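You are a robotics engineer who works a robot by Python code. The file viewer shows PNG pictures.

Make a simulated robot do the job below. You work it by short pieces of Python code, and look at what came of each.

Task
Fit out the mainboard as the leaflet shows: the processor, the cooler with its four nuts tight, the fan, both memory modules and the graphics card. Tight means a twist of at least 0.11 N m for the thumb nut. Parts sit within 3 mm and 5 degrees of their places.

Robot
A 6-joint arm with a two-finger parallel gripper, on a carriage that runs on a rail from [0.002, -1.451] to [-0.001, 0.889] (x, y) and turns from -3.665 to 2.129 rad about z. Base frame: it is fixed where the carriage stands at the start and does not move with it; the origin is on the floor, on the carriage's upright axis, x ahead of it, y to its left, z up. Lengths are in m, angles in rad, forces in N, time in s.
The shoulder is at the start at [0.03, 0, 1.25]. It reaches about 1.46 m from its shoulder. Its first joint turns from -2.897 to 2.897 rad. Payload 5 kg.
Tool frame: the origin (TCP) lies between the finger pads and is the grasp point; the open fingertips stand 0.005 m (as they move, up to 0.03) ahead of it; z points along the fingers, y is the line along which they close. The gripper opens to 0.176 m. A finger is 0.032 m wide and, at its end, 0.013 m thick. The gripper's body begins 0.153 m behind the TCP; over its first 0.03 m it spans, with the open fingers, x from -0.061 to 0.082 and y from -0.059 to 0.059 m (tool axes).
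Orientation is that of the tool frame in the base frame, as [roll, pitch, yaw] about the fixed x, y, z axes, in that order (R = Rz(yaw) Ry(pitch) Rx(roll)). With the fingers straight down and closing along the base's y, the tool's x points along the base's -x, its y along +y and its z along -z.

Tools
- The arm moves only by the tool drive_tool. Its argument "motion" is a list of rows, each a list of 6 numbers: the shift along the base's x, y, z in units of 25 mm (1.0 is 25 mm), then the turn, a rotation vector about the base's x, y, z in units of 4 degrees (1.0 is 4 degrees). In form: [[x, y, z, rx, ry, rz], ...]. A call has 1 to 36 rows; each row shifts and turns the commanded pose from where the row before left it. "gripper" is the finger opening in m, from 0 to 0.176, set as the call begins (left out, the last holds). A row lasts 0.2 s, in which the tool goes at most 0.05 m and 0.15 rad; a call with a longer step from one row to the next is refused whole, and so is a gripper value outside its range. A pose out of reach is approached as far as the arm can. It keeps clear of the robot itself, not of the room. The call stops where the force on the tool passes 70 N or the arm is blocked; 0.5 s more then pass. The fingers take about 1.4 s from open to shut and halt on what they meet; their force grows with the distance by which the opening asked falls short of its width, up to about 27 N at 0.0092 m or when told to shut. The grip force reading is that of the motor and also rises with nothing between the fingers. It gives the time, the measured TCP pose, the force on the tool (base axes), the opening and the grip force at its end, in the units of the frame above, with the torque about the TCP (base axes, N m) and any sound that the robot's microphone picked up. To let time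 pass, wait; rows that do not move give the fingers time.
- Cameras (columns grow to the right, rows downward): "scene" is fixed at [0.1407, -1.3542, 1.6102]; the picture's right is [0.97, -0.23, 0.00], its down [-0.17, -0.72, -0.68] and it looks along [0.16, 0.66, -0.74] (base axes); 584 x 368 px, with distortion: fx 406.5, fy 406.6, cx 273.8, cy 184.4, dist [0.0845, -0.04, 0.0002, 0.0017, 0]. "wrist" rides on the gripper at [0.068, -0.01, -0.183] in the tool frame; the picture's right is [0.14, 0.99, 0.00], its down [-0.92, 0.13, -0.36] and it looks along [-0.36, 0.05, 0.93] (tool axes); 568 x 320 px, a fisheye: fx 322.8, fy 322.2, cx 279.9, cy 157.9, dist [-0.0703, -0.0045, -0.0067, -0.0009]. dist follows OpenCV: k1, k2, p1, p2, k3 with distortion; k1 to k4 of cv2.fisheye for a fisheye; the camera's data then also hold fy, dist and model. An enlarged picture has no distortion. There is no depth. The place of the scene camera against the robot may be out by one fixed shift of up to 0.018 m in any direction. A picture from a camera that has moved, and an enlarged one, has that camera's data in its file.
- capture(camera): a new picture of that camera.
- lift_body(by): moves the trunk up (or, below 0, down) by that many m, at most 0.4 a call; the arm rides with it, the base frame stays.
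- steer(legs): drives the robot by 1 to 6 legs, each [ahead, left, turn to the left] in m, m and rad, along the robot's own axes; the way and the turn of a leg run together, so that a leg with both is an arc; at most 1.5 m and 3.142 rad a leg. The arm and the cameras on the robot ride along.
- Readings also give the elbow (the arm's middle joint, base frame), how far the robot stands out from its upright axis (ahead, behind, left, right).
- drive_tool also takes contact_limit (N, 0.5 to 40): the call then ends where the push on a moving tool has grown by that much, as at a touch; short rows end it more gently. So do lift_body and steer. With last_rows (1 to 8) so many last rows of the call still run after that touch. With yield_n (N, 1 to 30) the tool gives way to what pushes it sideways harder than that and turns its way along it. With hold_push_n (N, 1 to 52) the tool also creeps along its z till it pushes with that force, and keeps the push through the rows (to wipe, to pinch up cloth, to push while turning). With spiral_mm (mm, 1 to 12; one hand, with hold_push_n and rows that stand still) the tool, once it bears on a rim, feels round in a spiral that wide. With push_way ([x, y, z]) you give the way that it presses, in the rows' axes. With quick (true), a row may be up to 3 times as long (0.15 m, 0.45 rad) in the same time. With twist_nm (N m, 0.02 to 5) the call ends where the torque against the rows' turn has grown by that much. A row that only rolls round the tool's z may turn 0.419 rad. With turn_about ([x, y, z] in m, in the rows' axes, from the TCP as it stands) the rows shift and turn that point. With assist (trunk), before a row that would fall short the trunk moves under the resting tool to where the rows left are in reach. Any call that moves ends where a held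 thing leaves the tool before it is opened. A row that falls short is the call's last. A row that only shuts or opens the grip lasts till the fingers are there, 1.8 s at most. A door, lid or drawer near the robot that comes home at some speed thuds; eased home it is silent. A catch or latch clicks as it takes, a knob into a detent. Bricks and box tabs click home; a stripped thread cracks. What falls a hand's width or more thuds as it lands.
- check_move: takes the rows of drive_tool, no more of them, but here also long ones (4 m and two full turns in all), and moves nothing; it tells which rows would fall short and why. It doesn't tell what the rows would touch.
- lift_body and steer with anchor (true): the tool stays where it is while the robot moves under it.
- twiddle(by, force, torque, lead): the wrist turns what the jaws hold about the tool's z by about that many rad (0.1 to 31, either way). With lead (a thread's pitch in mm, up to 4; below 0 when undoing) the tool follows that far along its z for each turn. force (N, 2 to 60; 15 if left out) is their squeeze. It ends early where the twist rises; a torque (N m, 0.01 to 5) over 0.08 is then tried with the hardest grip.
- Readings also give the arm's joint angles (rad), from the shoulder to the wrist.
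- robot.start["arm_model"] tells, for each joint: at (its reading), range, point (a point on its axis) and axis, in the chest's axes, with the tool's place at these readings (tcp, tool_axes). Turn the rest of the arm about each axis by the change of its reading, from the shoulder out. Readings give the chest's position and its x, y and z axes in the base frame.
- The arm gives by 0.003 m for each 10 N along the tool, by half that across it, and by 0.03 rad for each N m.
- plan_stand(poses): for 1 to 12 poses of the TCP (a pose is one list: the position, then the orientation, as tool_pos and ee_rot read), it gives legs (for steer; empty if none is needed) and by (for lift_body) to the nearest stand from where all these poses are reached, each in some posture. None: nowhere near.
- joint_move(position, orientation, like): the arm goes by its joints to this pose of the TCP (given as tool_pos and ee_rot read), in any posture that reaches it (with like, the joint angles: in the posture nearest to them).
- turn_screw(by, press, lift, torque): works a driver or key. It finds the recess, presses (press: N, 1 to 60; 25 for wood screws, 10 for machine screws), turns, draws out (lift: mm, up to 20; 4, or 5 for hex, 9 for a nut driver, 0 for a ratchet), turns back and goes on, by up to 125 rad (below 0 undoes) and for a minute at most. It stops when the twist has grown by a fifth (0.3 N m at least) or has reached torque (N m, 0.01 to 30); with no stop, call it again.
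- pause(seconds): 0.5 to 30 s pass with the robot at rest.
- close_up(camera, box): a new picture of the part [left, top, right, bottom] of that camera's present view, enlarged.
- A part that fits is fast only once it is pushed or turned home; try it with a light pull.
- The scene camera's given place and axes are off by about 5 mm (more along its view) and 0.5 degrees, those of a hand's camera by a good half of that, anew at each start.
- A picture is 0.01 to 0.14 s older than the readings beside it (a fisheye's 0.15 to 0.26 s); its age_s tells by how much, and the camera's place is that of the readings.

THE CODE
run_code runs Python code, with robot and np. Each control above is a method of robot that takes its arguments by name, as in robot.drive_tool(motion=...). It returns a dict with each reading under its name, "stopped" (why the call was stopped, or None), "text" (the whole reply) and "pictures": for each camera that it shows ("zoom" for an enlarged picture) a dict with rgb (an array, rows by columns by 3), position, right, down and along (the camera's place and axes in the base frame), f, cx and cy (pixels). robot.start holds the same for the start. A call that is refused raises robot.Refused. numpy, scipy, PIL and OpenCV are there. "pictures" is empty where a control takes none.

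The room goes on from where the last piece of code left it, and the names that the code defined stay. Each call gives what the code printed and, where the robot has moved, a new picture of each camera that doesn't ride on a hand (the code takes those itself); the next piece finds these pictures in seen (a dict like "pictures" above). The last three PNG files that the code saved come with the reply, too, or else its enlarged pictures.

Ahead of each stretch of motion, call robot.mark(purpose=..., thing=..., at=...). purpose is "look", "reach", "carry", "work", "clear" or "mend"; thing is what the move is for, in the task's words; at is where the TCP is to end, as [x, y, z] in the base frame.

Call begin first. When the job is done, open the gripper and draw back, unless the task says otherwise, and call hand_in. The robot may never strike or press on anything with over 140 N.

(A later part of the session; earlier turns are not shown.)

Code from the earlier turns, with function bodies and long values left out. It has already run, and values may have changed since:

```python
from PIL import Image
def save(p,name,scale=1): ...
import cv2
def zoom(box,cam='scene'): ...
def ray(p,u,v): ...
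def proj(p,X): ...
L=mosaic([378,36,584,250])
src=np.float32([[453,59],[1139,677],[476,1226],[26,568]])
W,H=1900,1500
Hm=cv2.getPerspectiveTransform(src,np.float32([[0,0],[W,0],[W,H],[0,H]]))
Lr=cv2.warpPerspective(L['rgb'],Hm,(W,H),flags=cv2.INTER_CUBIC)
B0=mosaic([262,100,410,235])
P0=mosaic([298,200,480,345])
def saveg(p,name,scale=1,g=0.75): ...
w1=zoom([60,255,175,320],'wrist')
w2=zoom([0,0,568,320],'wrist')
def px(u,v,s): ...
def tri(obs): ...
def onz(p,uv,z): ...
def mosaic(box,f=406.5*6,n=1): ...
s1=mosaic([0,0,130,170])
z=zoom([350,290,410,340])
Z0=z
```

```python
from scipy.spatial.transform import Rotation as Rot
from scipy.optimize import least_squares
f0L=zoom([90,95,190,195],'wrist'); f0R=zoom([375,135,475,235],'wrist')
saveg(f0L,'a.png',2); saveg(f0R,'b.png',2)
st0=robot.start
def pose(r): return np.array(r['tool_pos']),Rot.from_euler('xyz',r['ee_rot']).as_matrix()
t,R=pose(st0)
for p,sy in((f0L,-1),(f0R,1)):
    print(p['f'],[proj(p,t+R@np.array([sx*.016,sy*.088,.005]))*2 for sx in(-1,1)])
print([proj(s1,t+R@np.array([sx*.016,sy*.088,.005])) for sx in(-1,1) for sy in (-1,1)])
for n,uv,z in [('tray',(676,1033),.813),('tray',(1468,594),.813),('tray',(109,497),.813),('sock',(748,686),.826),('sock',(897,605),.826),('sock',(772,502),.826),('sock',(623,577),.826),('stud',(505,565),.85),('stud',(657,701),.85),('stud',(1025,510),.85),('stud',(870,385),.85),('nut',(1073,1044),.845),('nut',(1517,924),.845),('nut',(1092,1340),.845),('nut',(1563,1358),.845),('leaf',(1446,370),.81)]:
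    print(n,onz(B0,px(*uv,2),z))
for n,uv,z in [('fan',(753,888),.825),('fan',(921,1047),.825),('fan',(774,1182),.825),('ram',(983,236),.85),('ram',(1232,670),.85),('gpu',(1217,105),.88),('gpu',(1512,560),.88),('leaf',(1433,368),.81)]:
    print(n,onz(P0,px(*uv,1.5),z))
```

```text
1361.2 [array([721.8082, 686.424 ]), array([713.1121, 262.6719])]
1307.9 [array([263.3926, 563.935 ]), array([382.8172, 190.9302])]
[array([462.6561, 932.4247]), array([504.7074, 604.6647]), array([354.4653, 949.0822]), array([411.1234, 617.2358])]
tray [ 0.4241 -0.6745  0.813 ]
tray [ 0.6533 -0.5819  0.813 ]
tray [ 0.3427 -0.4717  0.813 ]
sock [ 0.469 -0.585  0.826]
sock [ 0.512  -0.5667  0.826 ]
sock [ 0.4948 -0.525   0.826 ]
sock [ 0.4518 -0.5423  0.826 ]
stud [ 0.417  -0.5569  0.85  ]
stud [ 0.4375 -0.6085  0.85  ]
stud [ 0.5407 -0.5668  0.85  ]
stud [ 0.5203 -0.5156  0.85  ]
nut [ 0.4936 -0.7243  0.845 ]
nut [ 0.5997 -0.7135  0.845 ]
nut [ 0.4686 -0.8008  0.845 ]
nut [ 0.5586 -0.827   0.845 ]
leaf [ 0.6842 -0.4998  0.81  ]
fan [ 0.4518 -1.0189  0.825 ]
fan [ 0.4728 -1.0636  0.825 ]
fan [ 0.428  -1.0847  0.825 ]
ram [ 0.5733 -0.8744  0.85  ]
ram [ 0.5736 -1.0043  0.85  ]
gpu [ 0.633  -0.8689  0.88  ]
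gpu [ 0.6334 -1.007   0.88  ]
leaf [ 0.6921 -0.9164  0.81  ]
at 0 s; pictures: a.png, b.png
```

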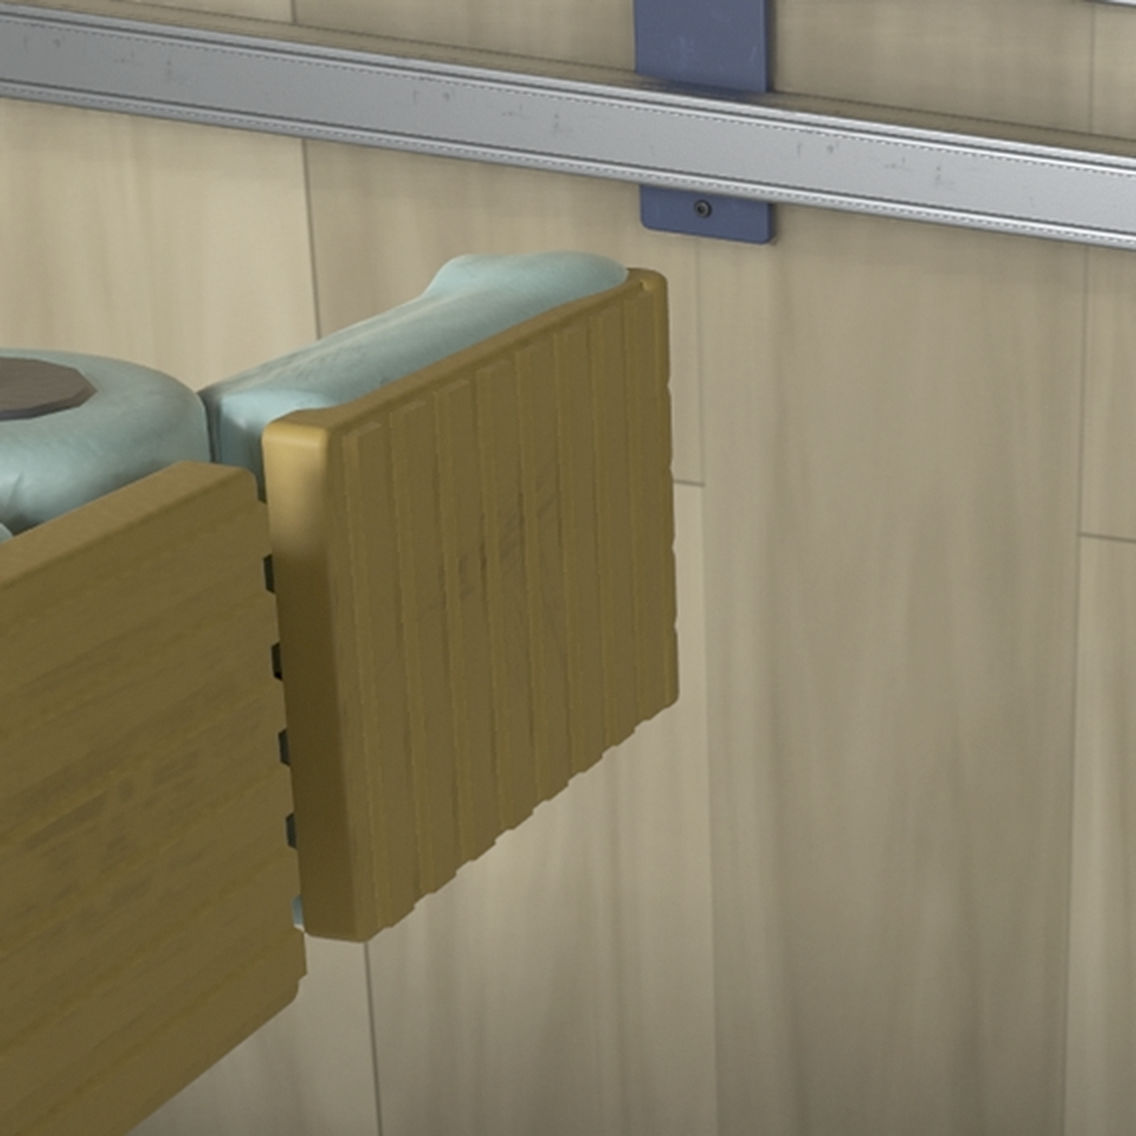

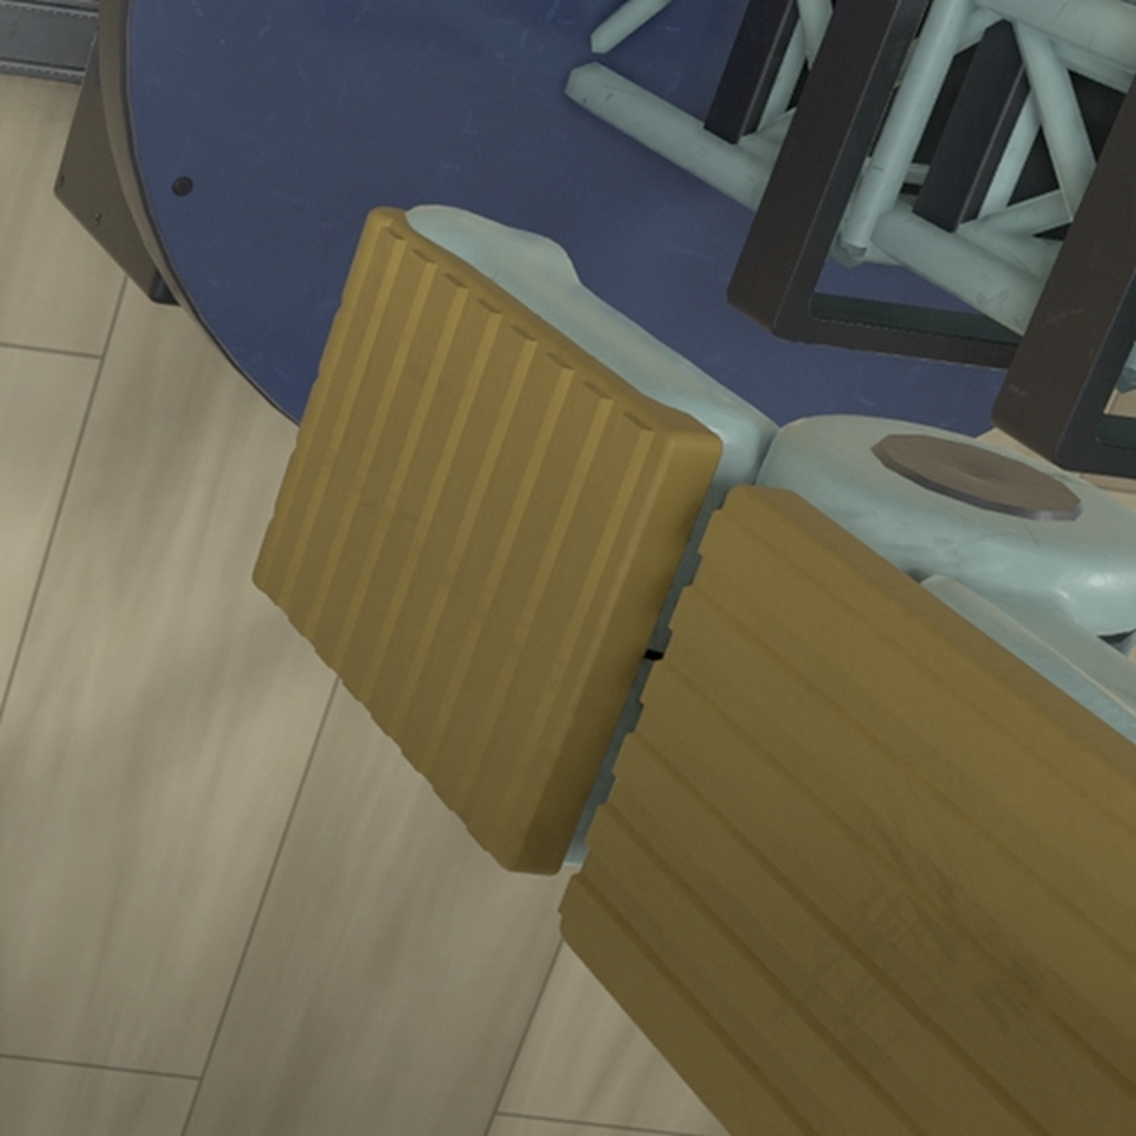

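```python
# CPU frame: triangle at (-x,-y), z up, origin centre of substrate top
cs={'s+-':(277,314),'s++':(489,468),'s-+':(750,284),'l+-':(318,290),'l++':(484,412),'l-+':(697,266),'l--':(520,151)}
def cpu_pts(keys,a,b,h):
    out=[]
    for k in keys:
        sx=1 if k[1]=='+' else -1; sy=1 if k[2]=='+' else -1
        out.append([sx*a/2,sy*a/2,0] if k[0]=='s' else [sx*b/2,sy*b/2,h])
    return np.array(out)
def res(x):
    Rm=Rot.from_euler('xyz',x[3:6]).as_matrix()
    P=cpu_pts(cs,*x[6:9])@Rm.T+x[:3]
    return np.r_[(proj(Z0,P)-np.array([px(*v,2.5) for v in cs.values()])).ravel(),(P[0,2]-.8115)*1e4]
s=least_squares(res,[.41,-1.025,.82,.5,0,np.radians(200),.0375,.03,.003]);print(s.x,np.degrees(s.x[3:6]),s.fun)
cpu0=s.x
Rz=lambda a:Rot.from_euler('z',a,degrees=True).as_matrix()
R0=np.diag([-1.,1,-1])
def Rd(psi): return Rz(psi)@R0
def eul(R): return list(Rot.from_matrix(R).as_euler('xyz'))
print(robot.plan_stand(poses=[[.44,-1.055,.85]+eul(Rd(25)),[.44,-1.055,.98]+eul(Rd(25)),[.635,-.94,.98]+eul(Rd(-90)),[.46,-.44,.88]+eul(Rd(22)),[.48,-.555,.86]+eul(Rd(112))])['text'])
```

```text
[ 0.4177 -1.0222  0.8222  0.5557  0.0542  3.4783  0.037   0.0296  0.0029] [ 31.8382   3.1051 199.2939] [ 0.0143  0.0696 -0.2824 -0.1387  0.0897  0.1302 -0.5669  0.1685  0.8412 -0.0343 -0.6517  0.0429  0.5567 -0.2382 -0.    ]
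legs: [[0.0005, -0.2985, 0.0]]
by: 0.0
at 0 s; pictures: scene
```

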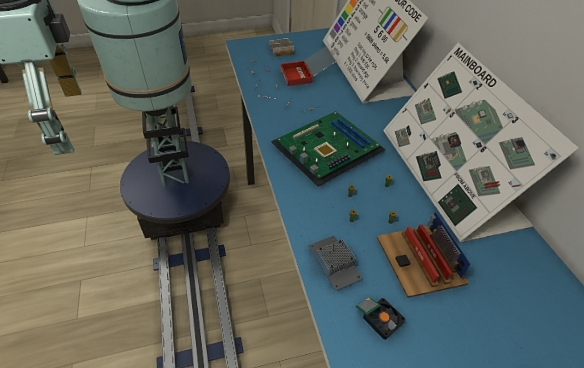

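```python
from scipy.spatial.transform import Slerp
pw=robot.start['pictures']['wrist']
def camR(p):
    M=np.stack([p['right'],p['down'],p['along']],1);U,_,Vt=np.linalg.svd(M);return U@Vt
RM=R0.T@camR(pw); TM=np.array([.0678,-.0102,-.1833])
def toolpose(p):
    R=camR(p)@RM.T;return p['position']-R@TM,R
def now():
    return toolpose(robot.capture(camera='wrist')['pictures']['wrist'])
def psi_of(R):
    return Rot.from_matrix(R@R0.T).as_euler('xyz',degrees=True)
def show(r):
    print({k:r.get(k) for k in('stopped','time_s','tool_pos','ee_rot','force','torque','width','gripper_force','joint angles')})
    for l in r['text'].split('\n'):
        if l.split(':')[0] not in('time_s','tool_pos','ee_rot','force','torque','width','gripper_force','joint angles','elbow','trunk travel left (down, up)','robot x, y, heading','stands out','chest position','chest axes'): print('  >',l)
def rows_from(P,Rs):
    return [list(map(float,np.r_[(P[i+1]-P[i])/.025,np.degrees(Rot.from_matrix(Rs[i+1]@Rs[i].T).as_rotvec())/4])) for i in range(len(P)-1)]
def plan(way,start=None,v=.04,w=.13,blend=.25,nmin=2):
    # way: list of (pos,R); smooth path with rounded corners and eased ends
    t,R=start if start is not None else now()
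    P=[np.array(t)]+[np.array(a,float) for a,_ in way];Rs=[R]+[b for _,b in way]
    d=[max(np.linalg.norm(P[i+1]-P[i])/v,Rot.from_matrix(Rs[i+1]@Rs[i].T).magnitude()/w,1e-3) for i in range(len(way))]
    T=np.r_[0,np.cumsum(d)];sl=Slerp(T,Rot.from_matrix(np.array(Rs)));P=np.array(P)
    pos=lambda s:np.array([np.interp(s,T,P[:,k]) for k in range(3)])
    def posb(s):
        for i in range(1,len(T)-1):
            h=blend*2*min(d[i-1],d[i])
            if abs(s-T[i])<h:
                u=(s-T[i]+h)/(2*h);return (1-u)**2*pos(T[i]-h)+2*u*(1-u)*P[i]+u*u*pos(T[i]+h)
        return pos(s)
    n=max(nmin,int(np.ceil(T[-1]+1.6)))
    wt=np.array([min(1,(i+1)/2.6,(n-i)/3.) for i in range(n)])
    while T[-1]/wt.sum()*wt.max()>1.0:
        n+=1;wt=np.array([min(1,(i+1)/2.6,(n-i)/3.) for i in range(n)])
    S=np.clip(np.r_[0,np.cumsum(wt)]/wt.sum()*T[-1],0,T[-1])
    return rows_from([posb(s) for s in S],sl(S).as_matrix())
LOG=[]
def go(way,v=.04,w=.13,blend=.25,nmin=2,start=None,**kw):
    rows=plan(way,start,v,w,blend,nmin)
    assert len(rows)<=36,len(rows)
    r=robot.drive_tool(motion=rows,**kw);show(r)
    t,R=now();print('  at',t,psi_of(R),'err mm',(t-way[-1][0])*1e3,'deg',np.degrees(Rot.from_matrix(R@way[-1][1].T).as_rotvec()))
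    LOG.append((r,t,R))
    return r
Rc=Rot.from_euler('xyz',cpu0[3:6]).as_matrix()
RG_cpu=np.array([[0,-1,0],[-1,0,0],[0,0,-1.]]).T   # tool axes in the CPU frame
Rg=Rc@RG_cpu; print(Rg,psi_of(Rg))
robot.mark(purpose='reach',thing='processor',at=[float(a) for a in cpu0[:3]+Rc[:,2]*.03])
r=robot.steer(legs=[[0,-0.2,0]]);show(r);print(r['robot x, y, heading'],r['chest position'],r['chest axes'])
way=[([.34,-.88,1.02],Rd(-45))]
print(robot.check_move(motion=plan(way+[(cpu0[:3]+Rc[:,2]*.03,Rg)]))['text'])
r=go(way,gripper=.044)
saveg(robot.capture(camera='wrist')['pictures']['wrist'],'a.png',2)
```

```text
[[-0.2537  0.9425  0.2177]
 [ 0.8113  0.3299 -0.4827]
 [-0.5267  0.0542 -0.8483]] [  3.6536 -31.786  -72.6325]
{'stopped': None, 'time_s': 1.5, 'tool_pos': [-0.1049, -0.8424, 1.0917], 'ee_rot': [3.136, -0.001, -3.14], 'force': [-1.1, -1.8, 0.0], 'torque': [0.32, 0.02, -0.02], 'width': 0.1763, 'gripper_force': 0.0, 'joint angles': [1.78, 0.517, 0.0, 2.04, -0.003, 0.59, -1.778]}
[0.0006, -0.1999, -0.004] [0.0005, -0.2021, 1.2505] [[1.0, 0.0023, 0.0], [-0.0023, 1.0, 0.0011], [0.0, -0.0011, 1.0]]
would fall short: row 16, 17, 18, 19 (row 16: the arm can't take that pose from this posture; short by 0.006 m and 0.017 rad; another posture of the arm reaches the last pose; with assist the robot looks for a place from which the rows are in reach)
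{'stopped': None, 'time_s': 4.8, 'tool_pos': [0.3406, -0.8807, 1.0218], 'ee_rot': [-3.134, -0.009, 2.357], 'force': [0.9, -0.5, -0.3], 'torque': [-0.05, -0.02, 0.0], 'width': 0.0438, 'gripper_force': 0.0, 'joint angles': [1.141, 0.693, 0.0, 1.859, -0.016, 0.597, -0.344]}
  > joints allow a turn about the tool's z of: [3.316, -2.618]
  at [ 0.34   -0.8813  1.0228] [ -0.5068   0.512  -44.8848] err mm [ 0.0285 -1.3091  2.8184] deg [0.003  0.7204 0.1175]
at 5 s; pictures: scene, a.png
```

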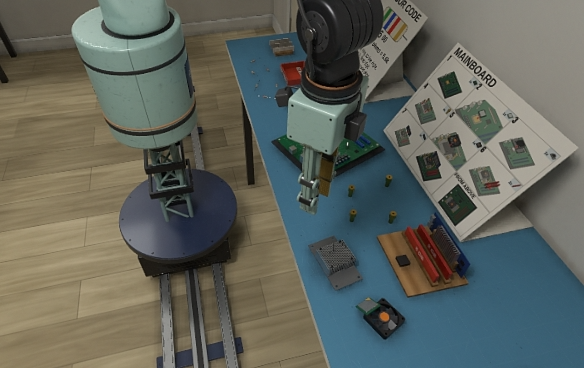

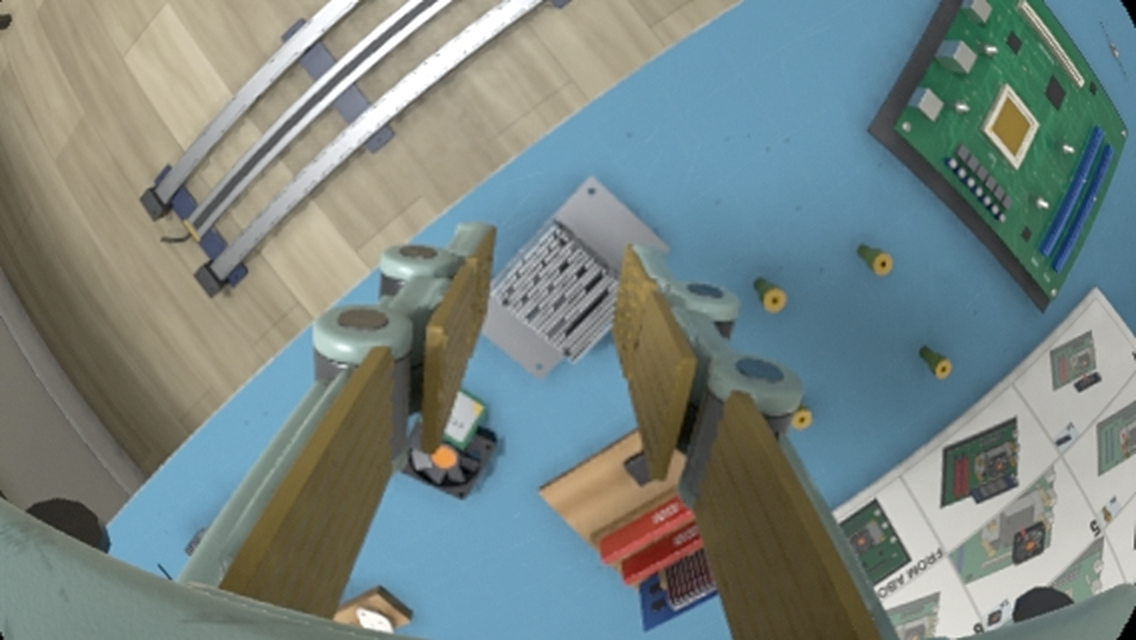

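```python
import time
VIEWS={}
def scan(name,box=(0,0,568,320),size=80,step=68):
    l,t,r_,b=box;tiles=[]
    xs=np.linspace(l,r_-size,max(1,int(np.ceil((r_-l-size)/step))+1));ys=np.linspace(t,b-size,max(1,int(np.ceil((b-t-size)/step))+1))
    for y in ys:
        for x in xs:
            try: tiles.append(zoom([float(x),float(y),float(x+size),float(y+size)],'wrist'))
            except robot.Refused as e: print(e)
    VIEWS[name]=dict(tiles=tiles,cam='wrist',position=tiles[0]['position'],R=camR(tiles[0]),tool=toolpose(tiles[0]))
    return VIEWS[name]
t0=time.time();V=scan('v1');print(time.time()-t0,len(V['tiles']),[round(p['f']) for p in V['tiles']])
print(np.std([p['position'] for p in V['tiles']],0))
for d in(.15,.1,.06,.03):
    print(d,robot.check_move(motion=plan([(cpu0[:3]+Rc[:,2]*.15,Rg),(cpu0[:3]+Rc[:,2]*d,Rg)]))['text'])
```

```text
20.529278993606567 45 [308, 1079, 1547, 1761, 1878, 1737, 1492, 1011, 309, 776, 1309, 1763, 2081, 2119, 2054, 1709, 1240, 700, 909, 1450, 1886, 2119, 2119, 2119, 1837, 1382, 831, 763, 1296, 1749, 2064, 2119, 2044, 1695, 1227, 688, 311, 1059, 1517, 1732, 1853, 1709, 1473, 991, 312]
[0. 0. 0.]
0.15 would fall short: row 5, 6, 7, 8 (row 5: the arm can't take that pose from this posture; short by 0.006 m and 0.035 rad; another posture of the arm reaches the last pose; with assist the robot looks for a place from which the rows are in reach)
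0.1 would fall short: row 5, 6, 7 (row 5: the arm can't take that pose from this posture; short by 0.009 m and 0.052 rad; another posture of the arm reaches the last pose; with assist the robot looks for a place from which the rows are in reach)
0.06 would fall short: row 5, 6, 7 (row 5: the arm can't take that pose from this posture; short by 0.009 m and 0.052 rad; another posture of the arm reaches the last pose; with assist the robot looks for a place from which the rows are in reach)
0.03 would fall short: row 5, 6, 7 (row 5: the arm can't take that pose from this posture; short by 0.007 m and 0.052 rad; another posture of the arm reaches the last pose; with assist the robot looks for a place from which the rows are in reach)
at 5 s; pictures: scene, 100_zoom.png, 101_zoom.png, 102_zoom.png
```

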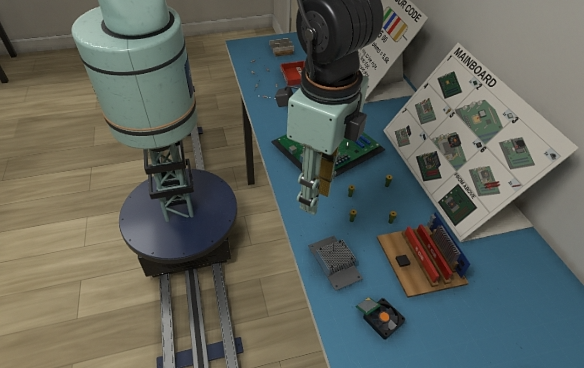

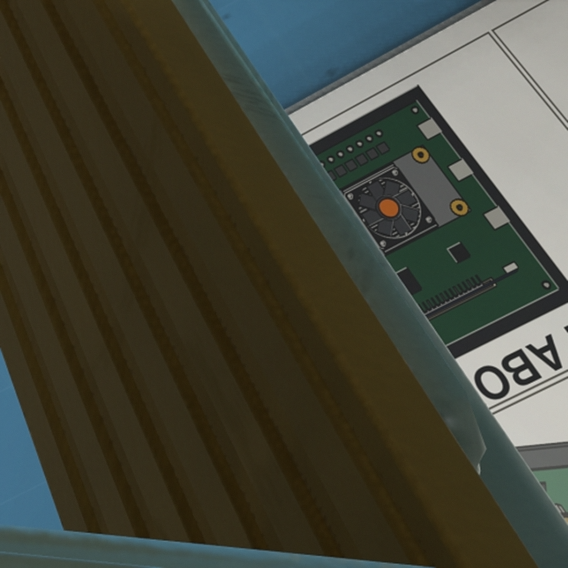

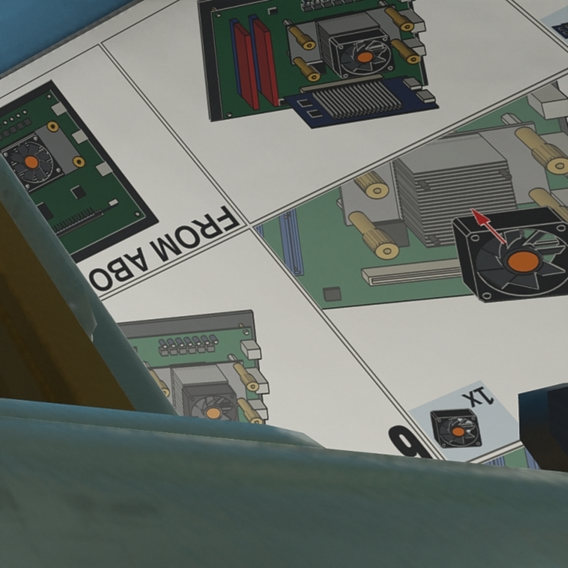

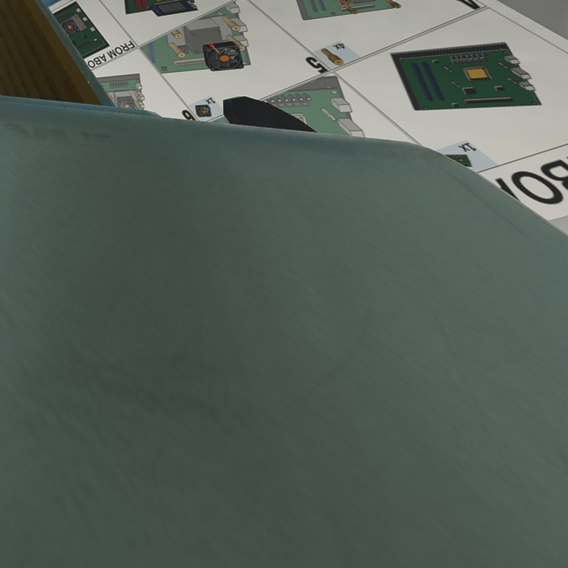

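```python
AM=robot.start['arm_model']
def fk(q):
    t=np.array(AM['tcp']);R=np.array(AM['tool_axes']).T
    for i in range(6,-1,-1):
        a=np.array(AM['axis'][i])
        if not a.any(): continue
        Q=Rot.from_rotvec(a/np.linalg.norm(a)*(q[i]-AM['at'][i])).as_matrix();p=np.array(AM['point'][i])
        t=p+Q@(t-p);R=Q@R
    return t,R
def ik(t,R,chest,q0):
    def f(q):
        a,b=fk(q);return np.r_[a+chest-t,.3*Rot.from_matrix(b@R.T).as_rotvec(),q[2]]
    s=least_squares(f,q0);return s.x,s.cost
q0=np.array(r['joint angles'])
for dz in(0,-.1,-.15,-.2):
    ch=np.array([0,-.202,1.2505+dz]);print(dz)
    for tt,RR in[(cpu0[:3]+Rc[:,2]*.1,Rg),(cpu0[:3]+Rc[:,2]*.03,Rg),([.48,-.555,.86],Rd(112)),([.46,-.44,.9],Rd(22)),([.46,-.44,.98],Rd(22)),([.635,-.94,.9],Rd(-90))]:
        print('  ',*ik(np.array(tt),RR,ch,q0))
def scan_scene(name,box,n=1):
    l,t,r_,b=box;tiles=[]
    xs=np.linspace(l,r_-96,max(1,int(np.ceil((r_-l-96)/85))+1));ys=np.linspace(t,b-60,max(1,int(np.ceil((b-t-60)/52))+1))
    for y in ys:
        for x in xs:
            for k in range(n): tiles.append(zoom([float(x),float(y),float(x+96),float(y+60)]))
    VIEWS[name]=dict(tiles=tiles,cam='scene',position=tiles[0]['position'],R=camR(tiles[0]))
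    return VIEWS[name]
VIEWS['s0']=dict(tiles=[B0,P0],cam='scene',position=B0['position'],R=camR(B0))
VIEWS['v0']=dict(tiles=[w1,f0L,f0R],cam='wrist',position=w1['position'],R=camR(w1),tool=toolpose(w1))
CAL=dict(wrist=np.zeros(6),scene=np.zeros(6));DV={}
def campose(name,cal=None,dv=None):
    V=VIEWS[name];cal=cal or CAL;c=cal[V['cam']]
    if V['cam']=='scene': return V['position']+c[:3],Rot.from_rotvec(c[3:]).as_matrix()@V['R']
    t,R=V['tool'];d=(DV if dv is None else dv).get(name)
    if d is not None: t=t+d[:3];R=Rot.from_rotvec(d[3:]).as_matrix()@R
    return t+R@(TM+c[:3]),R@Rot.from_rotvec(c[3:]).as_matrix()@RM
def sample(name,D):
    # D: (H,W,3) directions in the camera frame
    acc=np.zeros(D.shape,np.float32);ws=np.zeros(D.shape[:2],np.float32)
    x=(D[...,0]/D[...,2]).astype(np.float32);y=(D[...,1]/D[...,2]).astype(np.float32)
    for p in VIEWS[name]['tiles']:
        u=p['cx']+p['f']*x;v=p['cy']+p['f']*y;H,W=p['rgb'].shape[:2]
        w=(np.clip(np.minimum(np.minimum(u,W-1-u),np.minimum(v,H-1-v))/25,0,1)*(min(p['f'],2500)/2000)**6).astype(np.float32)
        if w.max()<=0: continue
        acc+=cv2.remap(p['rgb'],u.astype(np.float32),v.astype(np.float32),cv2.INTER_CUBIC)*w[...,None];ws+=w
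    return (acc/np.maximum(ws,1e-12)[...,None]).clip(0,255)
def grid(im,step=100):
    im=np.ascontiguousarray(im)
    for x in range(0,im.shape[1],step):
        cv2.line(im,(x,0),(x,8),(255,255,0),1);cv2.putText(im,str(x),(x+2,20),0,.4,(255,255,0),1)
    for y in range(step,im.shape[0],step):
        cv2.line(im,(0,y),(8,y),(255,255,0),1);cv2.putText(im,str(y),(10,y+4),0,.4,(255,255,0),1)
    return im
def look(name,X,span=.1,N=1000,g=.75,H=None):
    t,R=campose(name);d=R.T@(np.array(X)-t);dist=np.linalg.norm(d);d/=dist
    ex=np.cross([0,1,0],d);ex/=np.linalg.norm(ex);ey=np.cross(d,ex);Q=np.stack([ex,ey,d],1);f=N*dist/span;H=H or N
    u,v=np.meshgrid(np.arange(N),np.arange(H))
    D=np.stack([(u-N/2)/f,(v-H/2)/f,np.ones(u.shape)],-1)@Q.T
    raw=sample(name,D)
    return dict(name=name,raw=raw,rgb=np.ascontiguousarray((255*(raw/255)**g).astype(np.uint8)),Q=Q,f=f,cx=N/2,cy=H/2)
def ldir(L,u,v):
    d=L['Q']@np.array([(u-L['cx'])/L['f'],(v-L['cy'])/L['f'],1]);return d/np.linalg.norm(d)
def lproj(L,X):
    t,R=campose(L['name']);d=(np.asarray(X,float)-t)@R@L['Q']
    return np.stack([L['cx']+L['f']*d[...,0]/d[...,2],L['cy']+L['f']*d[...,1]/d[...,2]],-1)
def lonz(L,u,v,z):
    t,R=campose(L['name']);d=R@ldir(L,u,v);return t+d*(z-t[2])/d[2]
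La=look('v1',[.48,-.55,.825],.3,1400);save(La,'a.png')
Lb=look('v1',[.40,-.95,.82],.3,1400);save(Lb,'b.png')
Lc=look('v1',[.54,-.85,.83],.34,1400);save(Lc,'c.png')
```

```text
0
   [ 1.1233  0.8673  0.      2.0388  0.0397 -0.3226  0.085 ] 6.56324529587918e-27
   [ 1.1245  0.9754 -0.      1.9341  0.0372 -0.326   0.0863] 4.10602782714731e-30
   [ 0.6652  0.8199  0.      2.2762 -0.      0.0455 -2.6199] 5.28102964788126e-28
   [ 0.5055  0.7294  0.      2.4546  0.     -0.0424 -0.8895] 1.1765107229126451e-17
   [ 0.5055  0.568  -0.      2.4469 -0.      0.1268 -0.8895] 5.8157966986247725e-18
   [ 0.8841  1.0563 -0.      1.2924 -0.      0.7929  0.6867] 6.128471970420059e-18
-0.1
   [ 1.1233  0.719  -0.      2.0425  0.0709 -0.1783  0.0528] 1.0524698712936795e-21
   [ 1.1245  0.83    0.      1.9574  0.0588 -0.2041  0.064 ] 5.8906252845653295e-24
   [ 0.6652  0.645  -0.      2.2791 -0.      0.2176 -2.6199] 1.6109199765359258e-26
   [ 0.5055  0.5287  0.      2.4406 -0.      0.1722 -0.8895] 2.428836553554351e-18
   [ 0.5055  0.3803 -0.      2.3995 -0.      0.3618 -0.8895] 2.26925740132077e-20
   [ 0.8841  0.9563 -0.      1.2807 -0.      0.9046  0.6867] 1.2029731316227306e-18
-0.15
   [ 1.1233  0.6491 -0.      2.0316  0.1291 -0.0978 -0.0059] 2.7771264196744414e-23
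   [ 1.1245  0.7603 -0.      1.9567  0.0895 -0.1338  0.0329] 6.316190512119413e-19
   [ 0.6652  0.5613 -0.      2.2663 -0.      0.314  -2.6199] 1.742675498031575e-29
   [ 0.5055  0.4341  0.      2.4179 -0.      0.2896 -0.8895] 1.823402286224442e-20
   [ 0.5055  0.2968 -0.      2.3614  0.      0.4834 -0.8895] 7.299238293558062e-20
   [ 0.8841  0.9122 -0.      1.2611 -0.      0.9682  0.6867] 1.9127345091946815e-18
-0.2
   [ 1.1234  0.5829 -0.      2.0123  0.8292 -0.0171 -0.7066] 7.895232990828639e-18
   [ 1.1245  0.6936  0.      1.9476  0.2047 -0.0587 -0.0827] 2.891478461248321e-23
   [ 0.6652  0.482  -0.      2.2443 -0.      0.4153 -2.6199] 2.405371877515929e-31
   [ 0.5055  0.3459 -0.      2.3854 -0.      0.4103 -0.8895] 3.238443620377075e-20
   [ 0.5055  0.222  -0.      2.3145  0.      0.6051 -0.8895] 4.700770261006897e-19
   [ 0.8841  0.8726 -0.      1.2322 -0.      1.0368  0.6867] 7.262427976617705e-18
at 5 s; pictures: a.png, b.png, c.png
```

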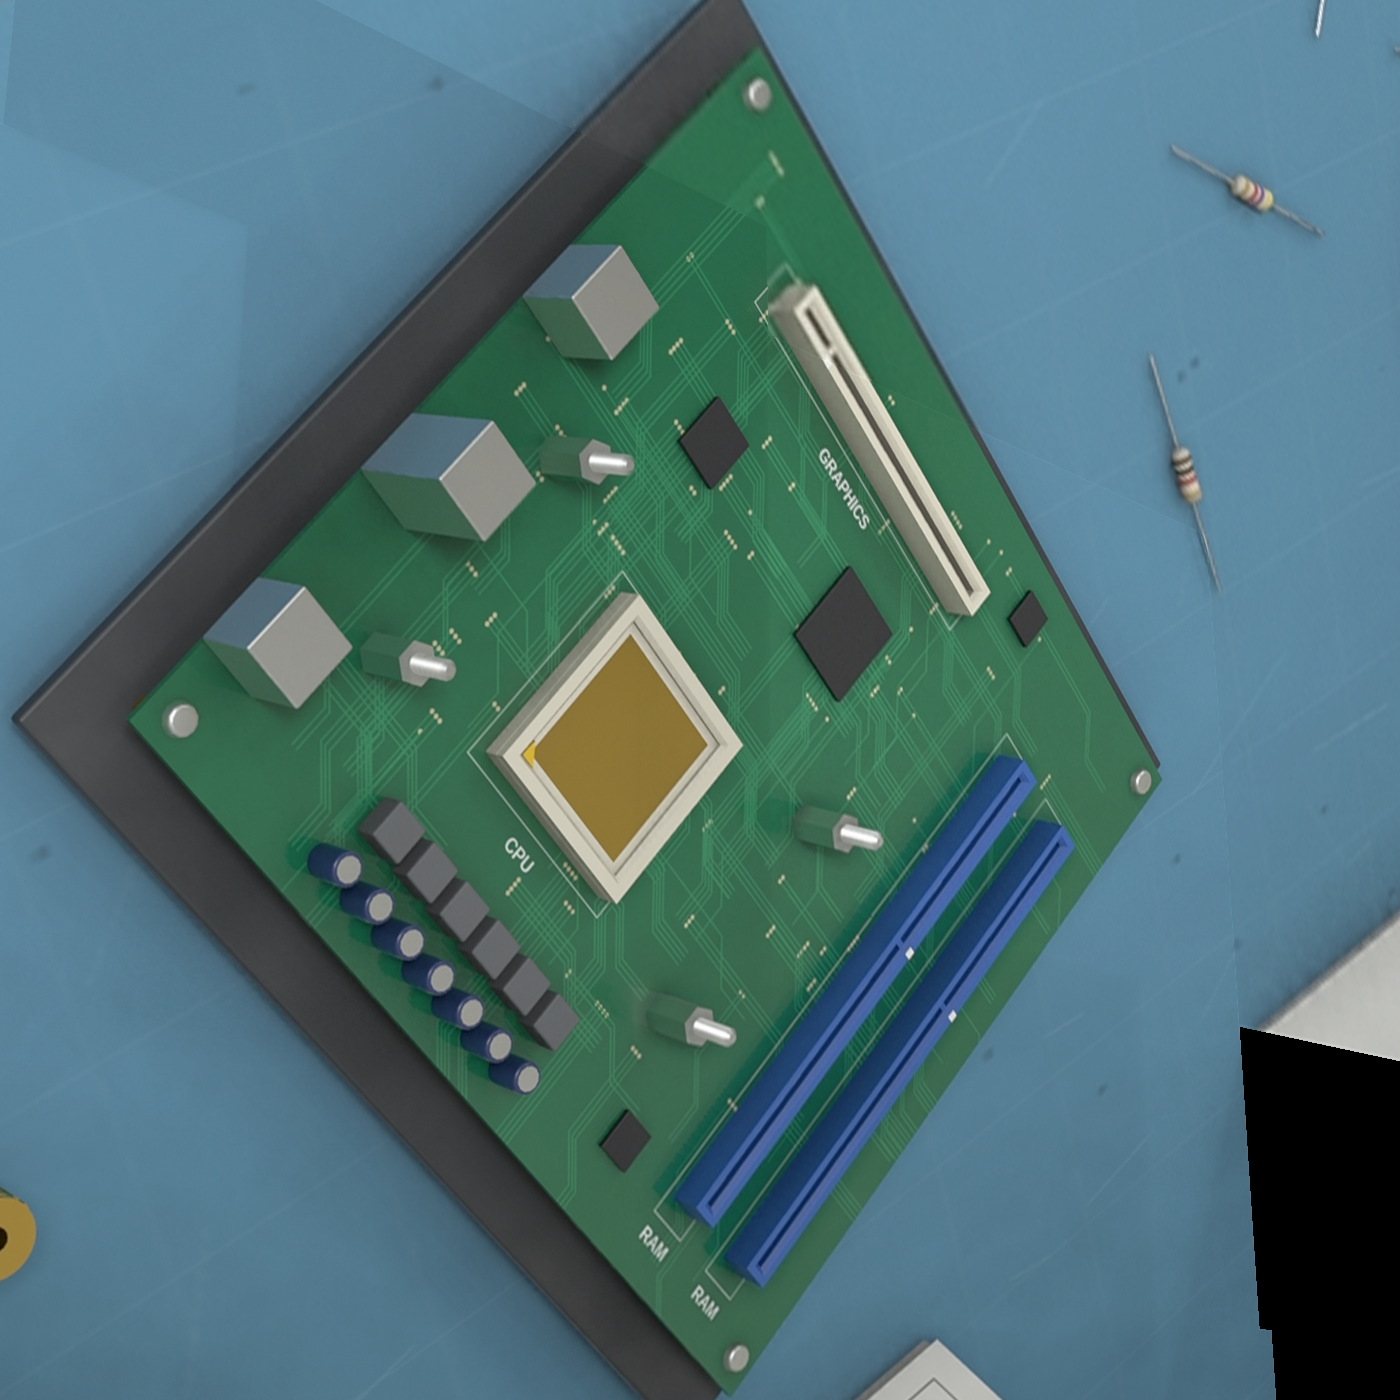

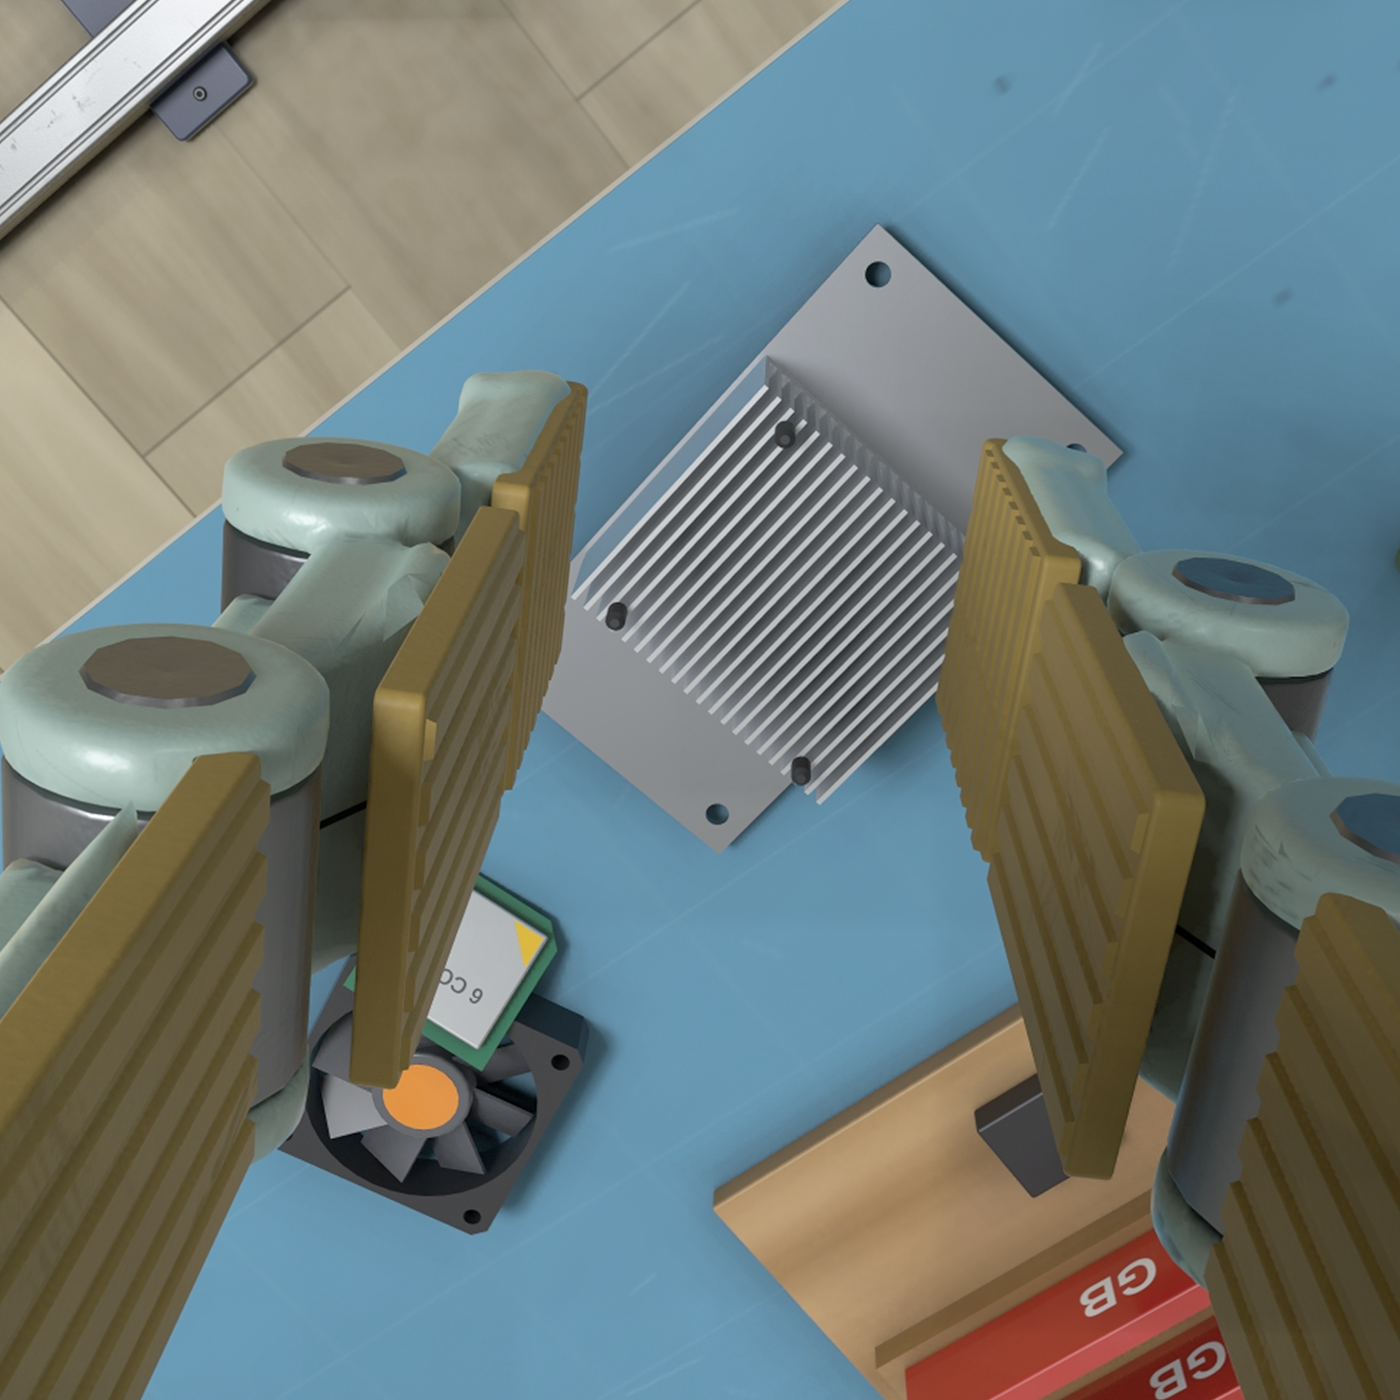

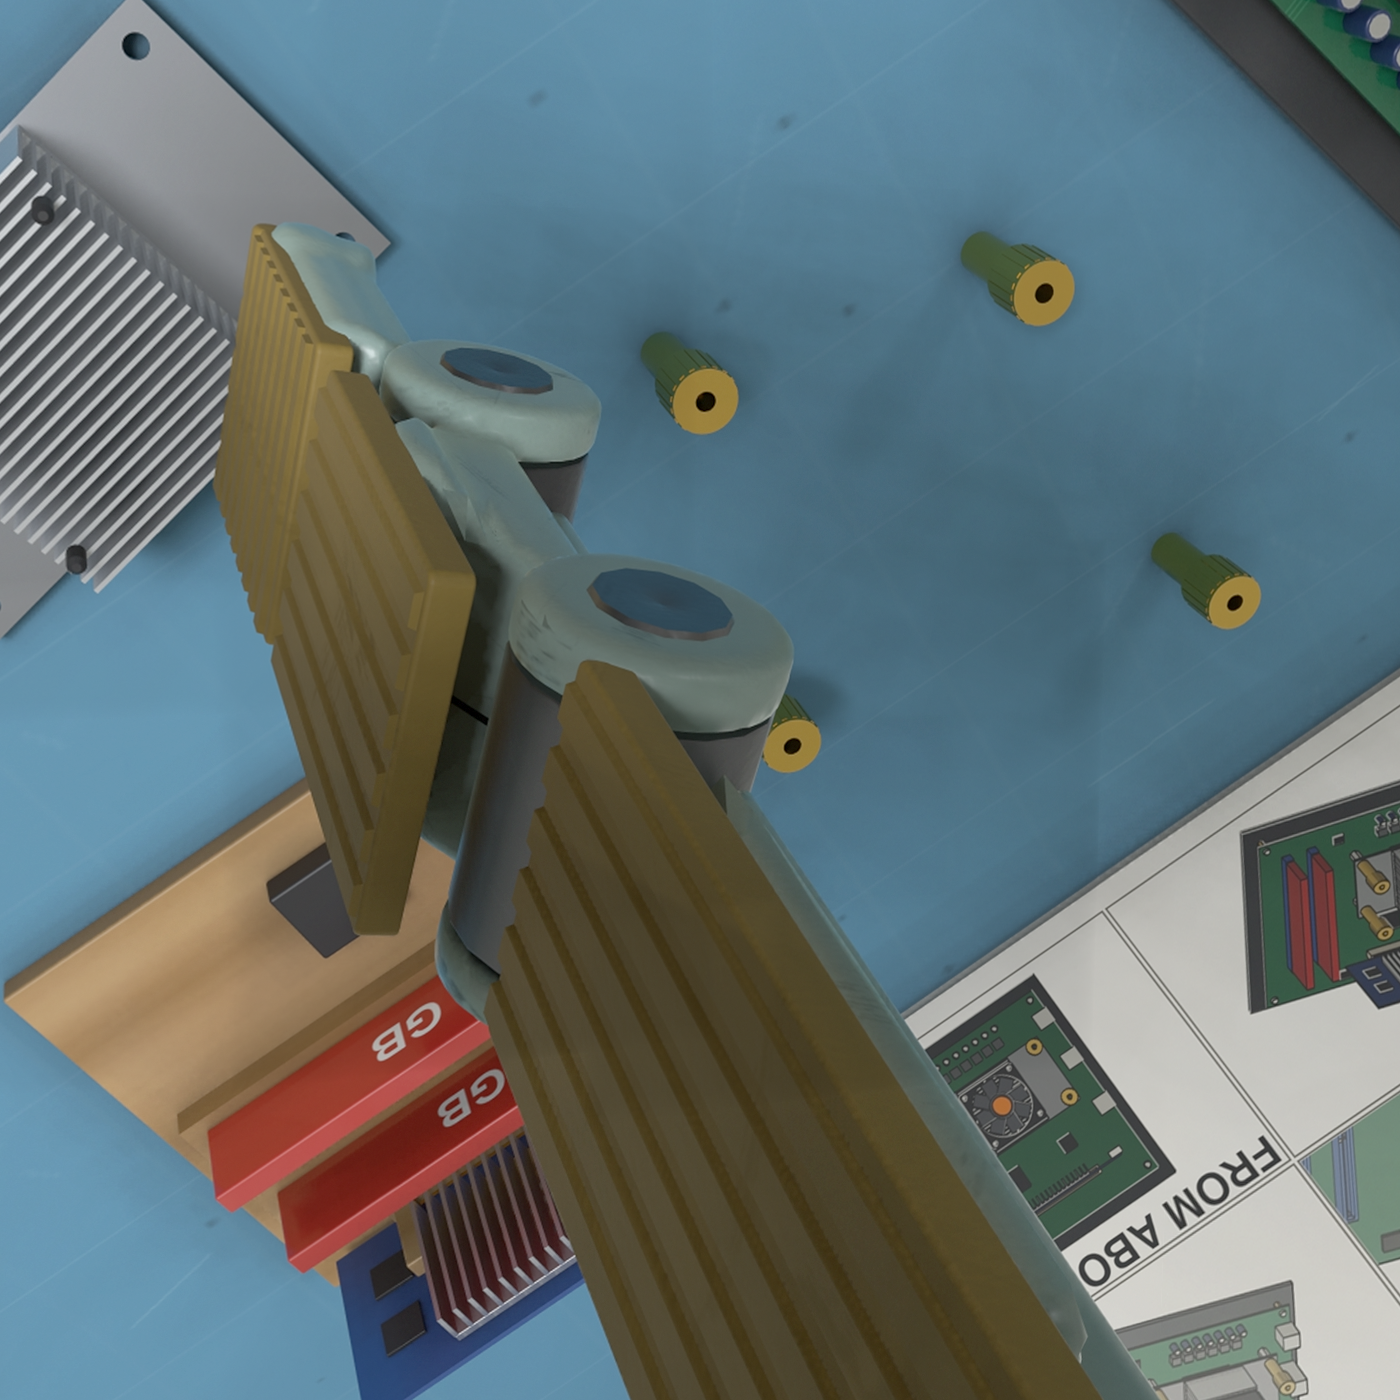

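```python
scan_scene('s1',[262,100,480,345])
OBS={}   # point -> {view: direction in camera frame}
def pdir(p,u,v,s=1):
    u,v=px(u,v,s);d=np.array([(u-p['cx'])/p['f'],(v-p['cy'])/p['f'],1]);return d/np.linalg.norm(d)
def ob(n,view,d): OBS.setdefault(n,{})[view]=d
for n,a,b in[('scr0',(181,719),(681,906)),('scr1',(738,1358),(1375,534)),('scr2',(1143,782),(878,155)),('scr3',(760,94),(207,467)),('key0',(909,953),(999,370)),('key1',(952,1016),(1071,334))]:
    ob(n,'v1',ldir(La,*a));ob(n,'s0',pdir(B0,*b,2))
for n,a,b in[('nut0',(1044,293),(1073,1044)),('nut1',(1234,603),(1517,924)),('nut2',(705,401),(1092,1340)),('nut3',(792,746),(1563,1358))]:
    ob(n,'v1',ldir(Lc,*a));ob(n,'s0',pdir(B0,*b,2))
for n,a,b in[('ch0',(877,274),(124,417)),('ch2',(717,814),(539,685)),('fh0',(560,1062),(753,888)),('fh1',(471,1217),(921,1047)),('hub',(421,1097),(764,1032))]:
    ob(n,'v1',ldir(Lb,*a));ob(n,'s0',pdir(P0,*b,1.5))
for n,a,b in [('ch3',(640,451),(342,769)),('ch0',(944,439),(124,417)),('ch1',(977,552),(312,344))]:
    ob(n,'v0',pdir(w1,*a,2));ob(n,'s0',pdir(P0,*b,1.5))
def tri2(o):
    A=np.zeros((3,3));b=np.zeros(3);rs=[]
    for v,d in o.items():
        t,R=campose(v);d=R@d;M=np.eye(3)-np.outer(d,d);w=1 if v[0]=='v' else .3;A+=w*M;b+=w*M@t;rs.append((t,d))
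    X=np.linalg.solve(A,b);return X,np.array([np.linalg.norm(np.cross(X-t,d))*1e3 for t,d in rs])
# fingertip observations: (view, view giving the tool pose, width key, sx, sy, dir)
FOBS=[];WID={'176':.1762,'44':.0438}
for sx,sy,p,uv in[(-1,-1,f0L,(680,702)),(1,-1,f0L,(666,271)),(-1,1,f0R,(250,581)),(1,1,f0R,(370,207))]:
    FOBS.append(('v0','v0','176',sx,sy,pdir(p,*uv,2)))
for sx,sy,uv in[(1,-1,(588,383)),(1,1,(984,438)),(-1,1,(936,703))]:
    FOBS.append(('v1','v1','44',sx,sy,ldir(Lb,*uv)))
VIEWS['s0f']=dict(tiles=[s1],cam='scene',position=s1['position'],R=camR(s1))
for sx,sy,uv in[(-1,1,(507,576)),(1,1,(414,589))]:
    FOBS.append(('s0f','v0','176',sx,sy,pdir(s1,*uv)))
PT={};TIP={}
def BA(sdv=(.0003,.0007),verbose=True):
    names=[n for n in OBS if len(OBS[n])>1]
    vs=sorted({v for n in names for v in OBS[n] if v[0]=='v'}|{f[1] for f in FOBS});ws=sorted({f[2] for f in FOBS})
    x0=np.r_[CAL['wrist'],CAL['scene'],np.concatenate([DV.get(v,np.zeros(6)) for v in vs]),[TIP.get(w,.02) for w in ws],np.concatenate([tri2(OBS[n])[0] for n in names])]
    byv={}
    for i,n in enumerate(names):
        for v,d in OBS[n].items(): byv.setdefault(v,[]).append((i,d))
    byv={v:(np.array([i for i,_ in l]),np.array([d for _,d in l])) for v,l in byv.items()}
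    def un(x):
        k=12+6*len(vs)
        return dict(wrist=x[:6],scene=x[6:12]),{v:x[12+6*i:18+6*i] for i,v in enumerate(vs)},dict(zip(ws,x[k:k+len(ws)])),x[k+len(ws):].reshape(-1,3)
    def f(x,parts=False):
        cal,dv,tip,P=un(x);out=[];fo=[]
        for v,(idx,D) in byv.items():
            t,R=campose(v,cal,dv);E=(P[idx]-t)@R;E/=np.linalg.norm(E,axis=1)[:,None];out.append(((E-D)/(.0004 if v[0]=='v' else .00025)).ravel())
        for v,tv,w,sx,sy,d in FOBS:
            tt,RR=VIEWS[tv]['tool'];tt=tt+dv[tv][:3];RR=Rot.from_rotvec(dv[tv][3:]).as_matrix()@RR
            t,R=campose(v,cal,dv);E=(tt+RR@[sx*.016,sy*WID[w]/2,tip[w]]-t)@R;n=np.linalg.norm(E);fo.append((E/n-d)*n/.0003)
        pri=[cal['wrist']/np.r_[[.003]*3,[.005]*3],cal['scene']/np.r_[[.012]*3,[.009]*3],[(tip['176']-.005)/.0005]]+[dv[v]/np.repeat(sdv,3)/(3 if v=='v0' else 1) for v in vs]
        if parts: return out,fo
        o=np.concatenate(out);o=o/(1+(o/2)**2)**.25
        return np.concatenate([o]+fo+pri)
    s=least_squares(f,x0,x_scale=.001,max_nfev=60);cal,dv,tip,P=un(s.x)
    CAL.update(cal);DV.update(dv);TIP.update(tip);PT.update(zip(names,P))
    out,fo=f(s.x,True)
    print('wrist',cal['wrist'][:3]*1e3,np.degrees(cal['wrist'][3:]),'scene',cal['scene'][:3]*1e3,np.degrees(cal['scene'][3:]),'tip',{k:round(v*1e3,2) for k,v in tip.items()})
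    for v,o in zip(byv,out): print(' ',v,len(o)//3,'rms %.2f'%np.sqrt((o**2).mean()*1.5),(dv[v][:3]*1e3).round(2) if v in dv else '',np.degrees(dv[v][3:]).round(3) if v in dv else '')
    print('  finger res mm',np.array([np.linalg.norm(a)*.3 for a in fo]).round(2))
    if verbose:
        for n in names:
            if n[0]!='_': print(' ',n,PT[n],tri2(OBS[n])[1].round(2))
BA()
t,R=VIEWS['v1']['tool'];Ls=look('s1',t+R@[0,0,.015],.12,1000);save(Ls,'a.png')
```

```text
wrist [0.89   2.4735 2.6041] [ 0.1209 -0.1344  0.0336] scene [ -0.3145 -14.2271   0.6326] [-0.1626  0.0574 -0.0578] tip {'176': np.float64(4.93), '44': np.float64(29.48)}
  v1 15 rms 0.15 [-0.01  0.04 -0.02] [ 0.001  0.002 -0.002]
  s0 17 rms 0.23  
  v0 3 rms 0.14 [ 0.07 -0.25  0.21] [-0.037 -0.047 -0.011]
  finger res mm [0.15 0.15 0.07 0.17 0.25 0.09 0.24 0.15 0.15]
  scr0 [ 0.4325 -0.6639  0.822 ] [0.05 0.17]
  scr1 [ 0.6331 -0.5841  0.8214] [0.02 0.08]
  scr2 [ 0.5662 -0.4151  0.8204] [0. 0.]
  scr3 [ 0.3648 -0.4973  0.8238] [0.02 0.07]
  key0 [ 0.5633 -0.5115  0.827 ] [0.01 0.05]
  key1 [ 0.5855 -0.5028  0.8272] [0.01 0.02]
  nut0 [ 0.4982 -0.7322  0.8328] [0.05 0.18]
  nut1 [ 0.6056 -0.7215  0.8328] [0.02 0.05]
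  nut2 [ 0.4724 -0.8102  0.8336] [0.   0.01]
  nut3 [ 0.5638 -0.8367  0.8334] [0.02 0.08]
  ch0 [ 0.3522 -0.8666  0.807 ] [0.06 0.23 0.05]
  ch2 [ 0.4284 -0.9658  0.8071] [0.01 0.03]
  fh0 [ 0.4545 -1.0319  0.8154] [0.01 0.04]
  fh1 [ 0.4756 -1.0771  0.8158] [0.01 0.04]
  hub [ 0.4428 -1.0651  0.8148] [0.02 0.05]
  ch3 [ 0.3735 -0.9763  0.8073] [0.01 0.03]
  ch1 [ 0.4074 -0.8561  0.8068] [0.02 0.07]
at 5 s; pictures: a.png
```

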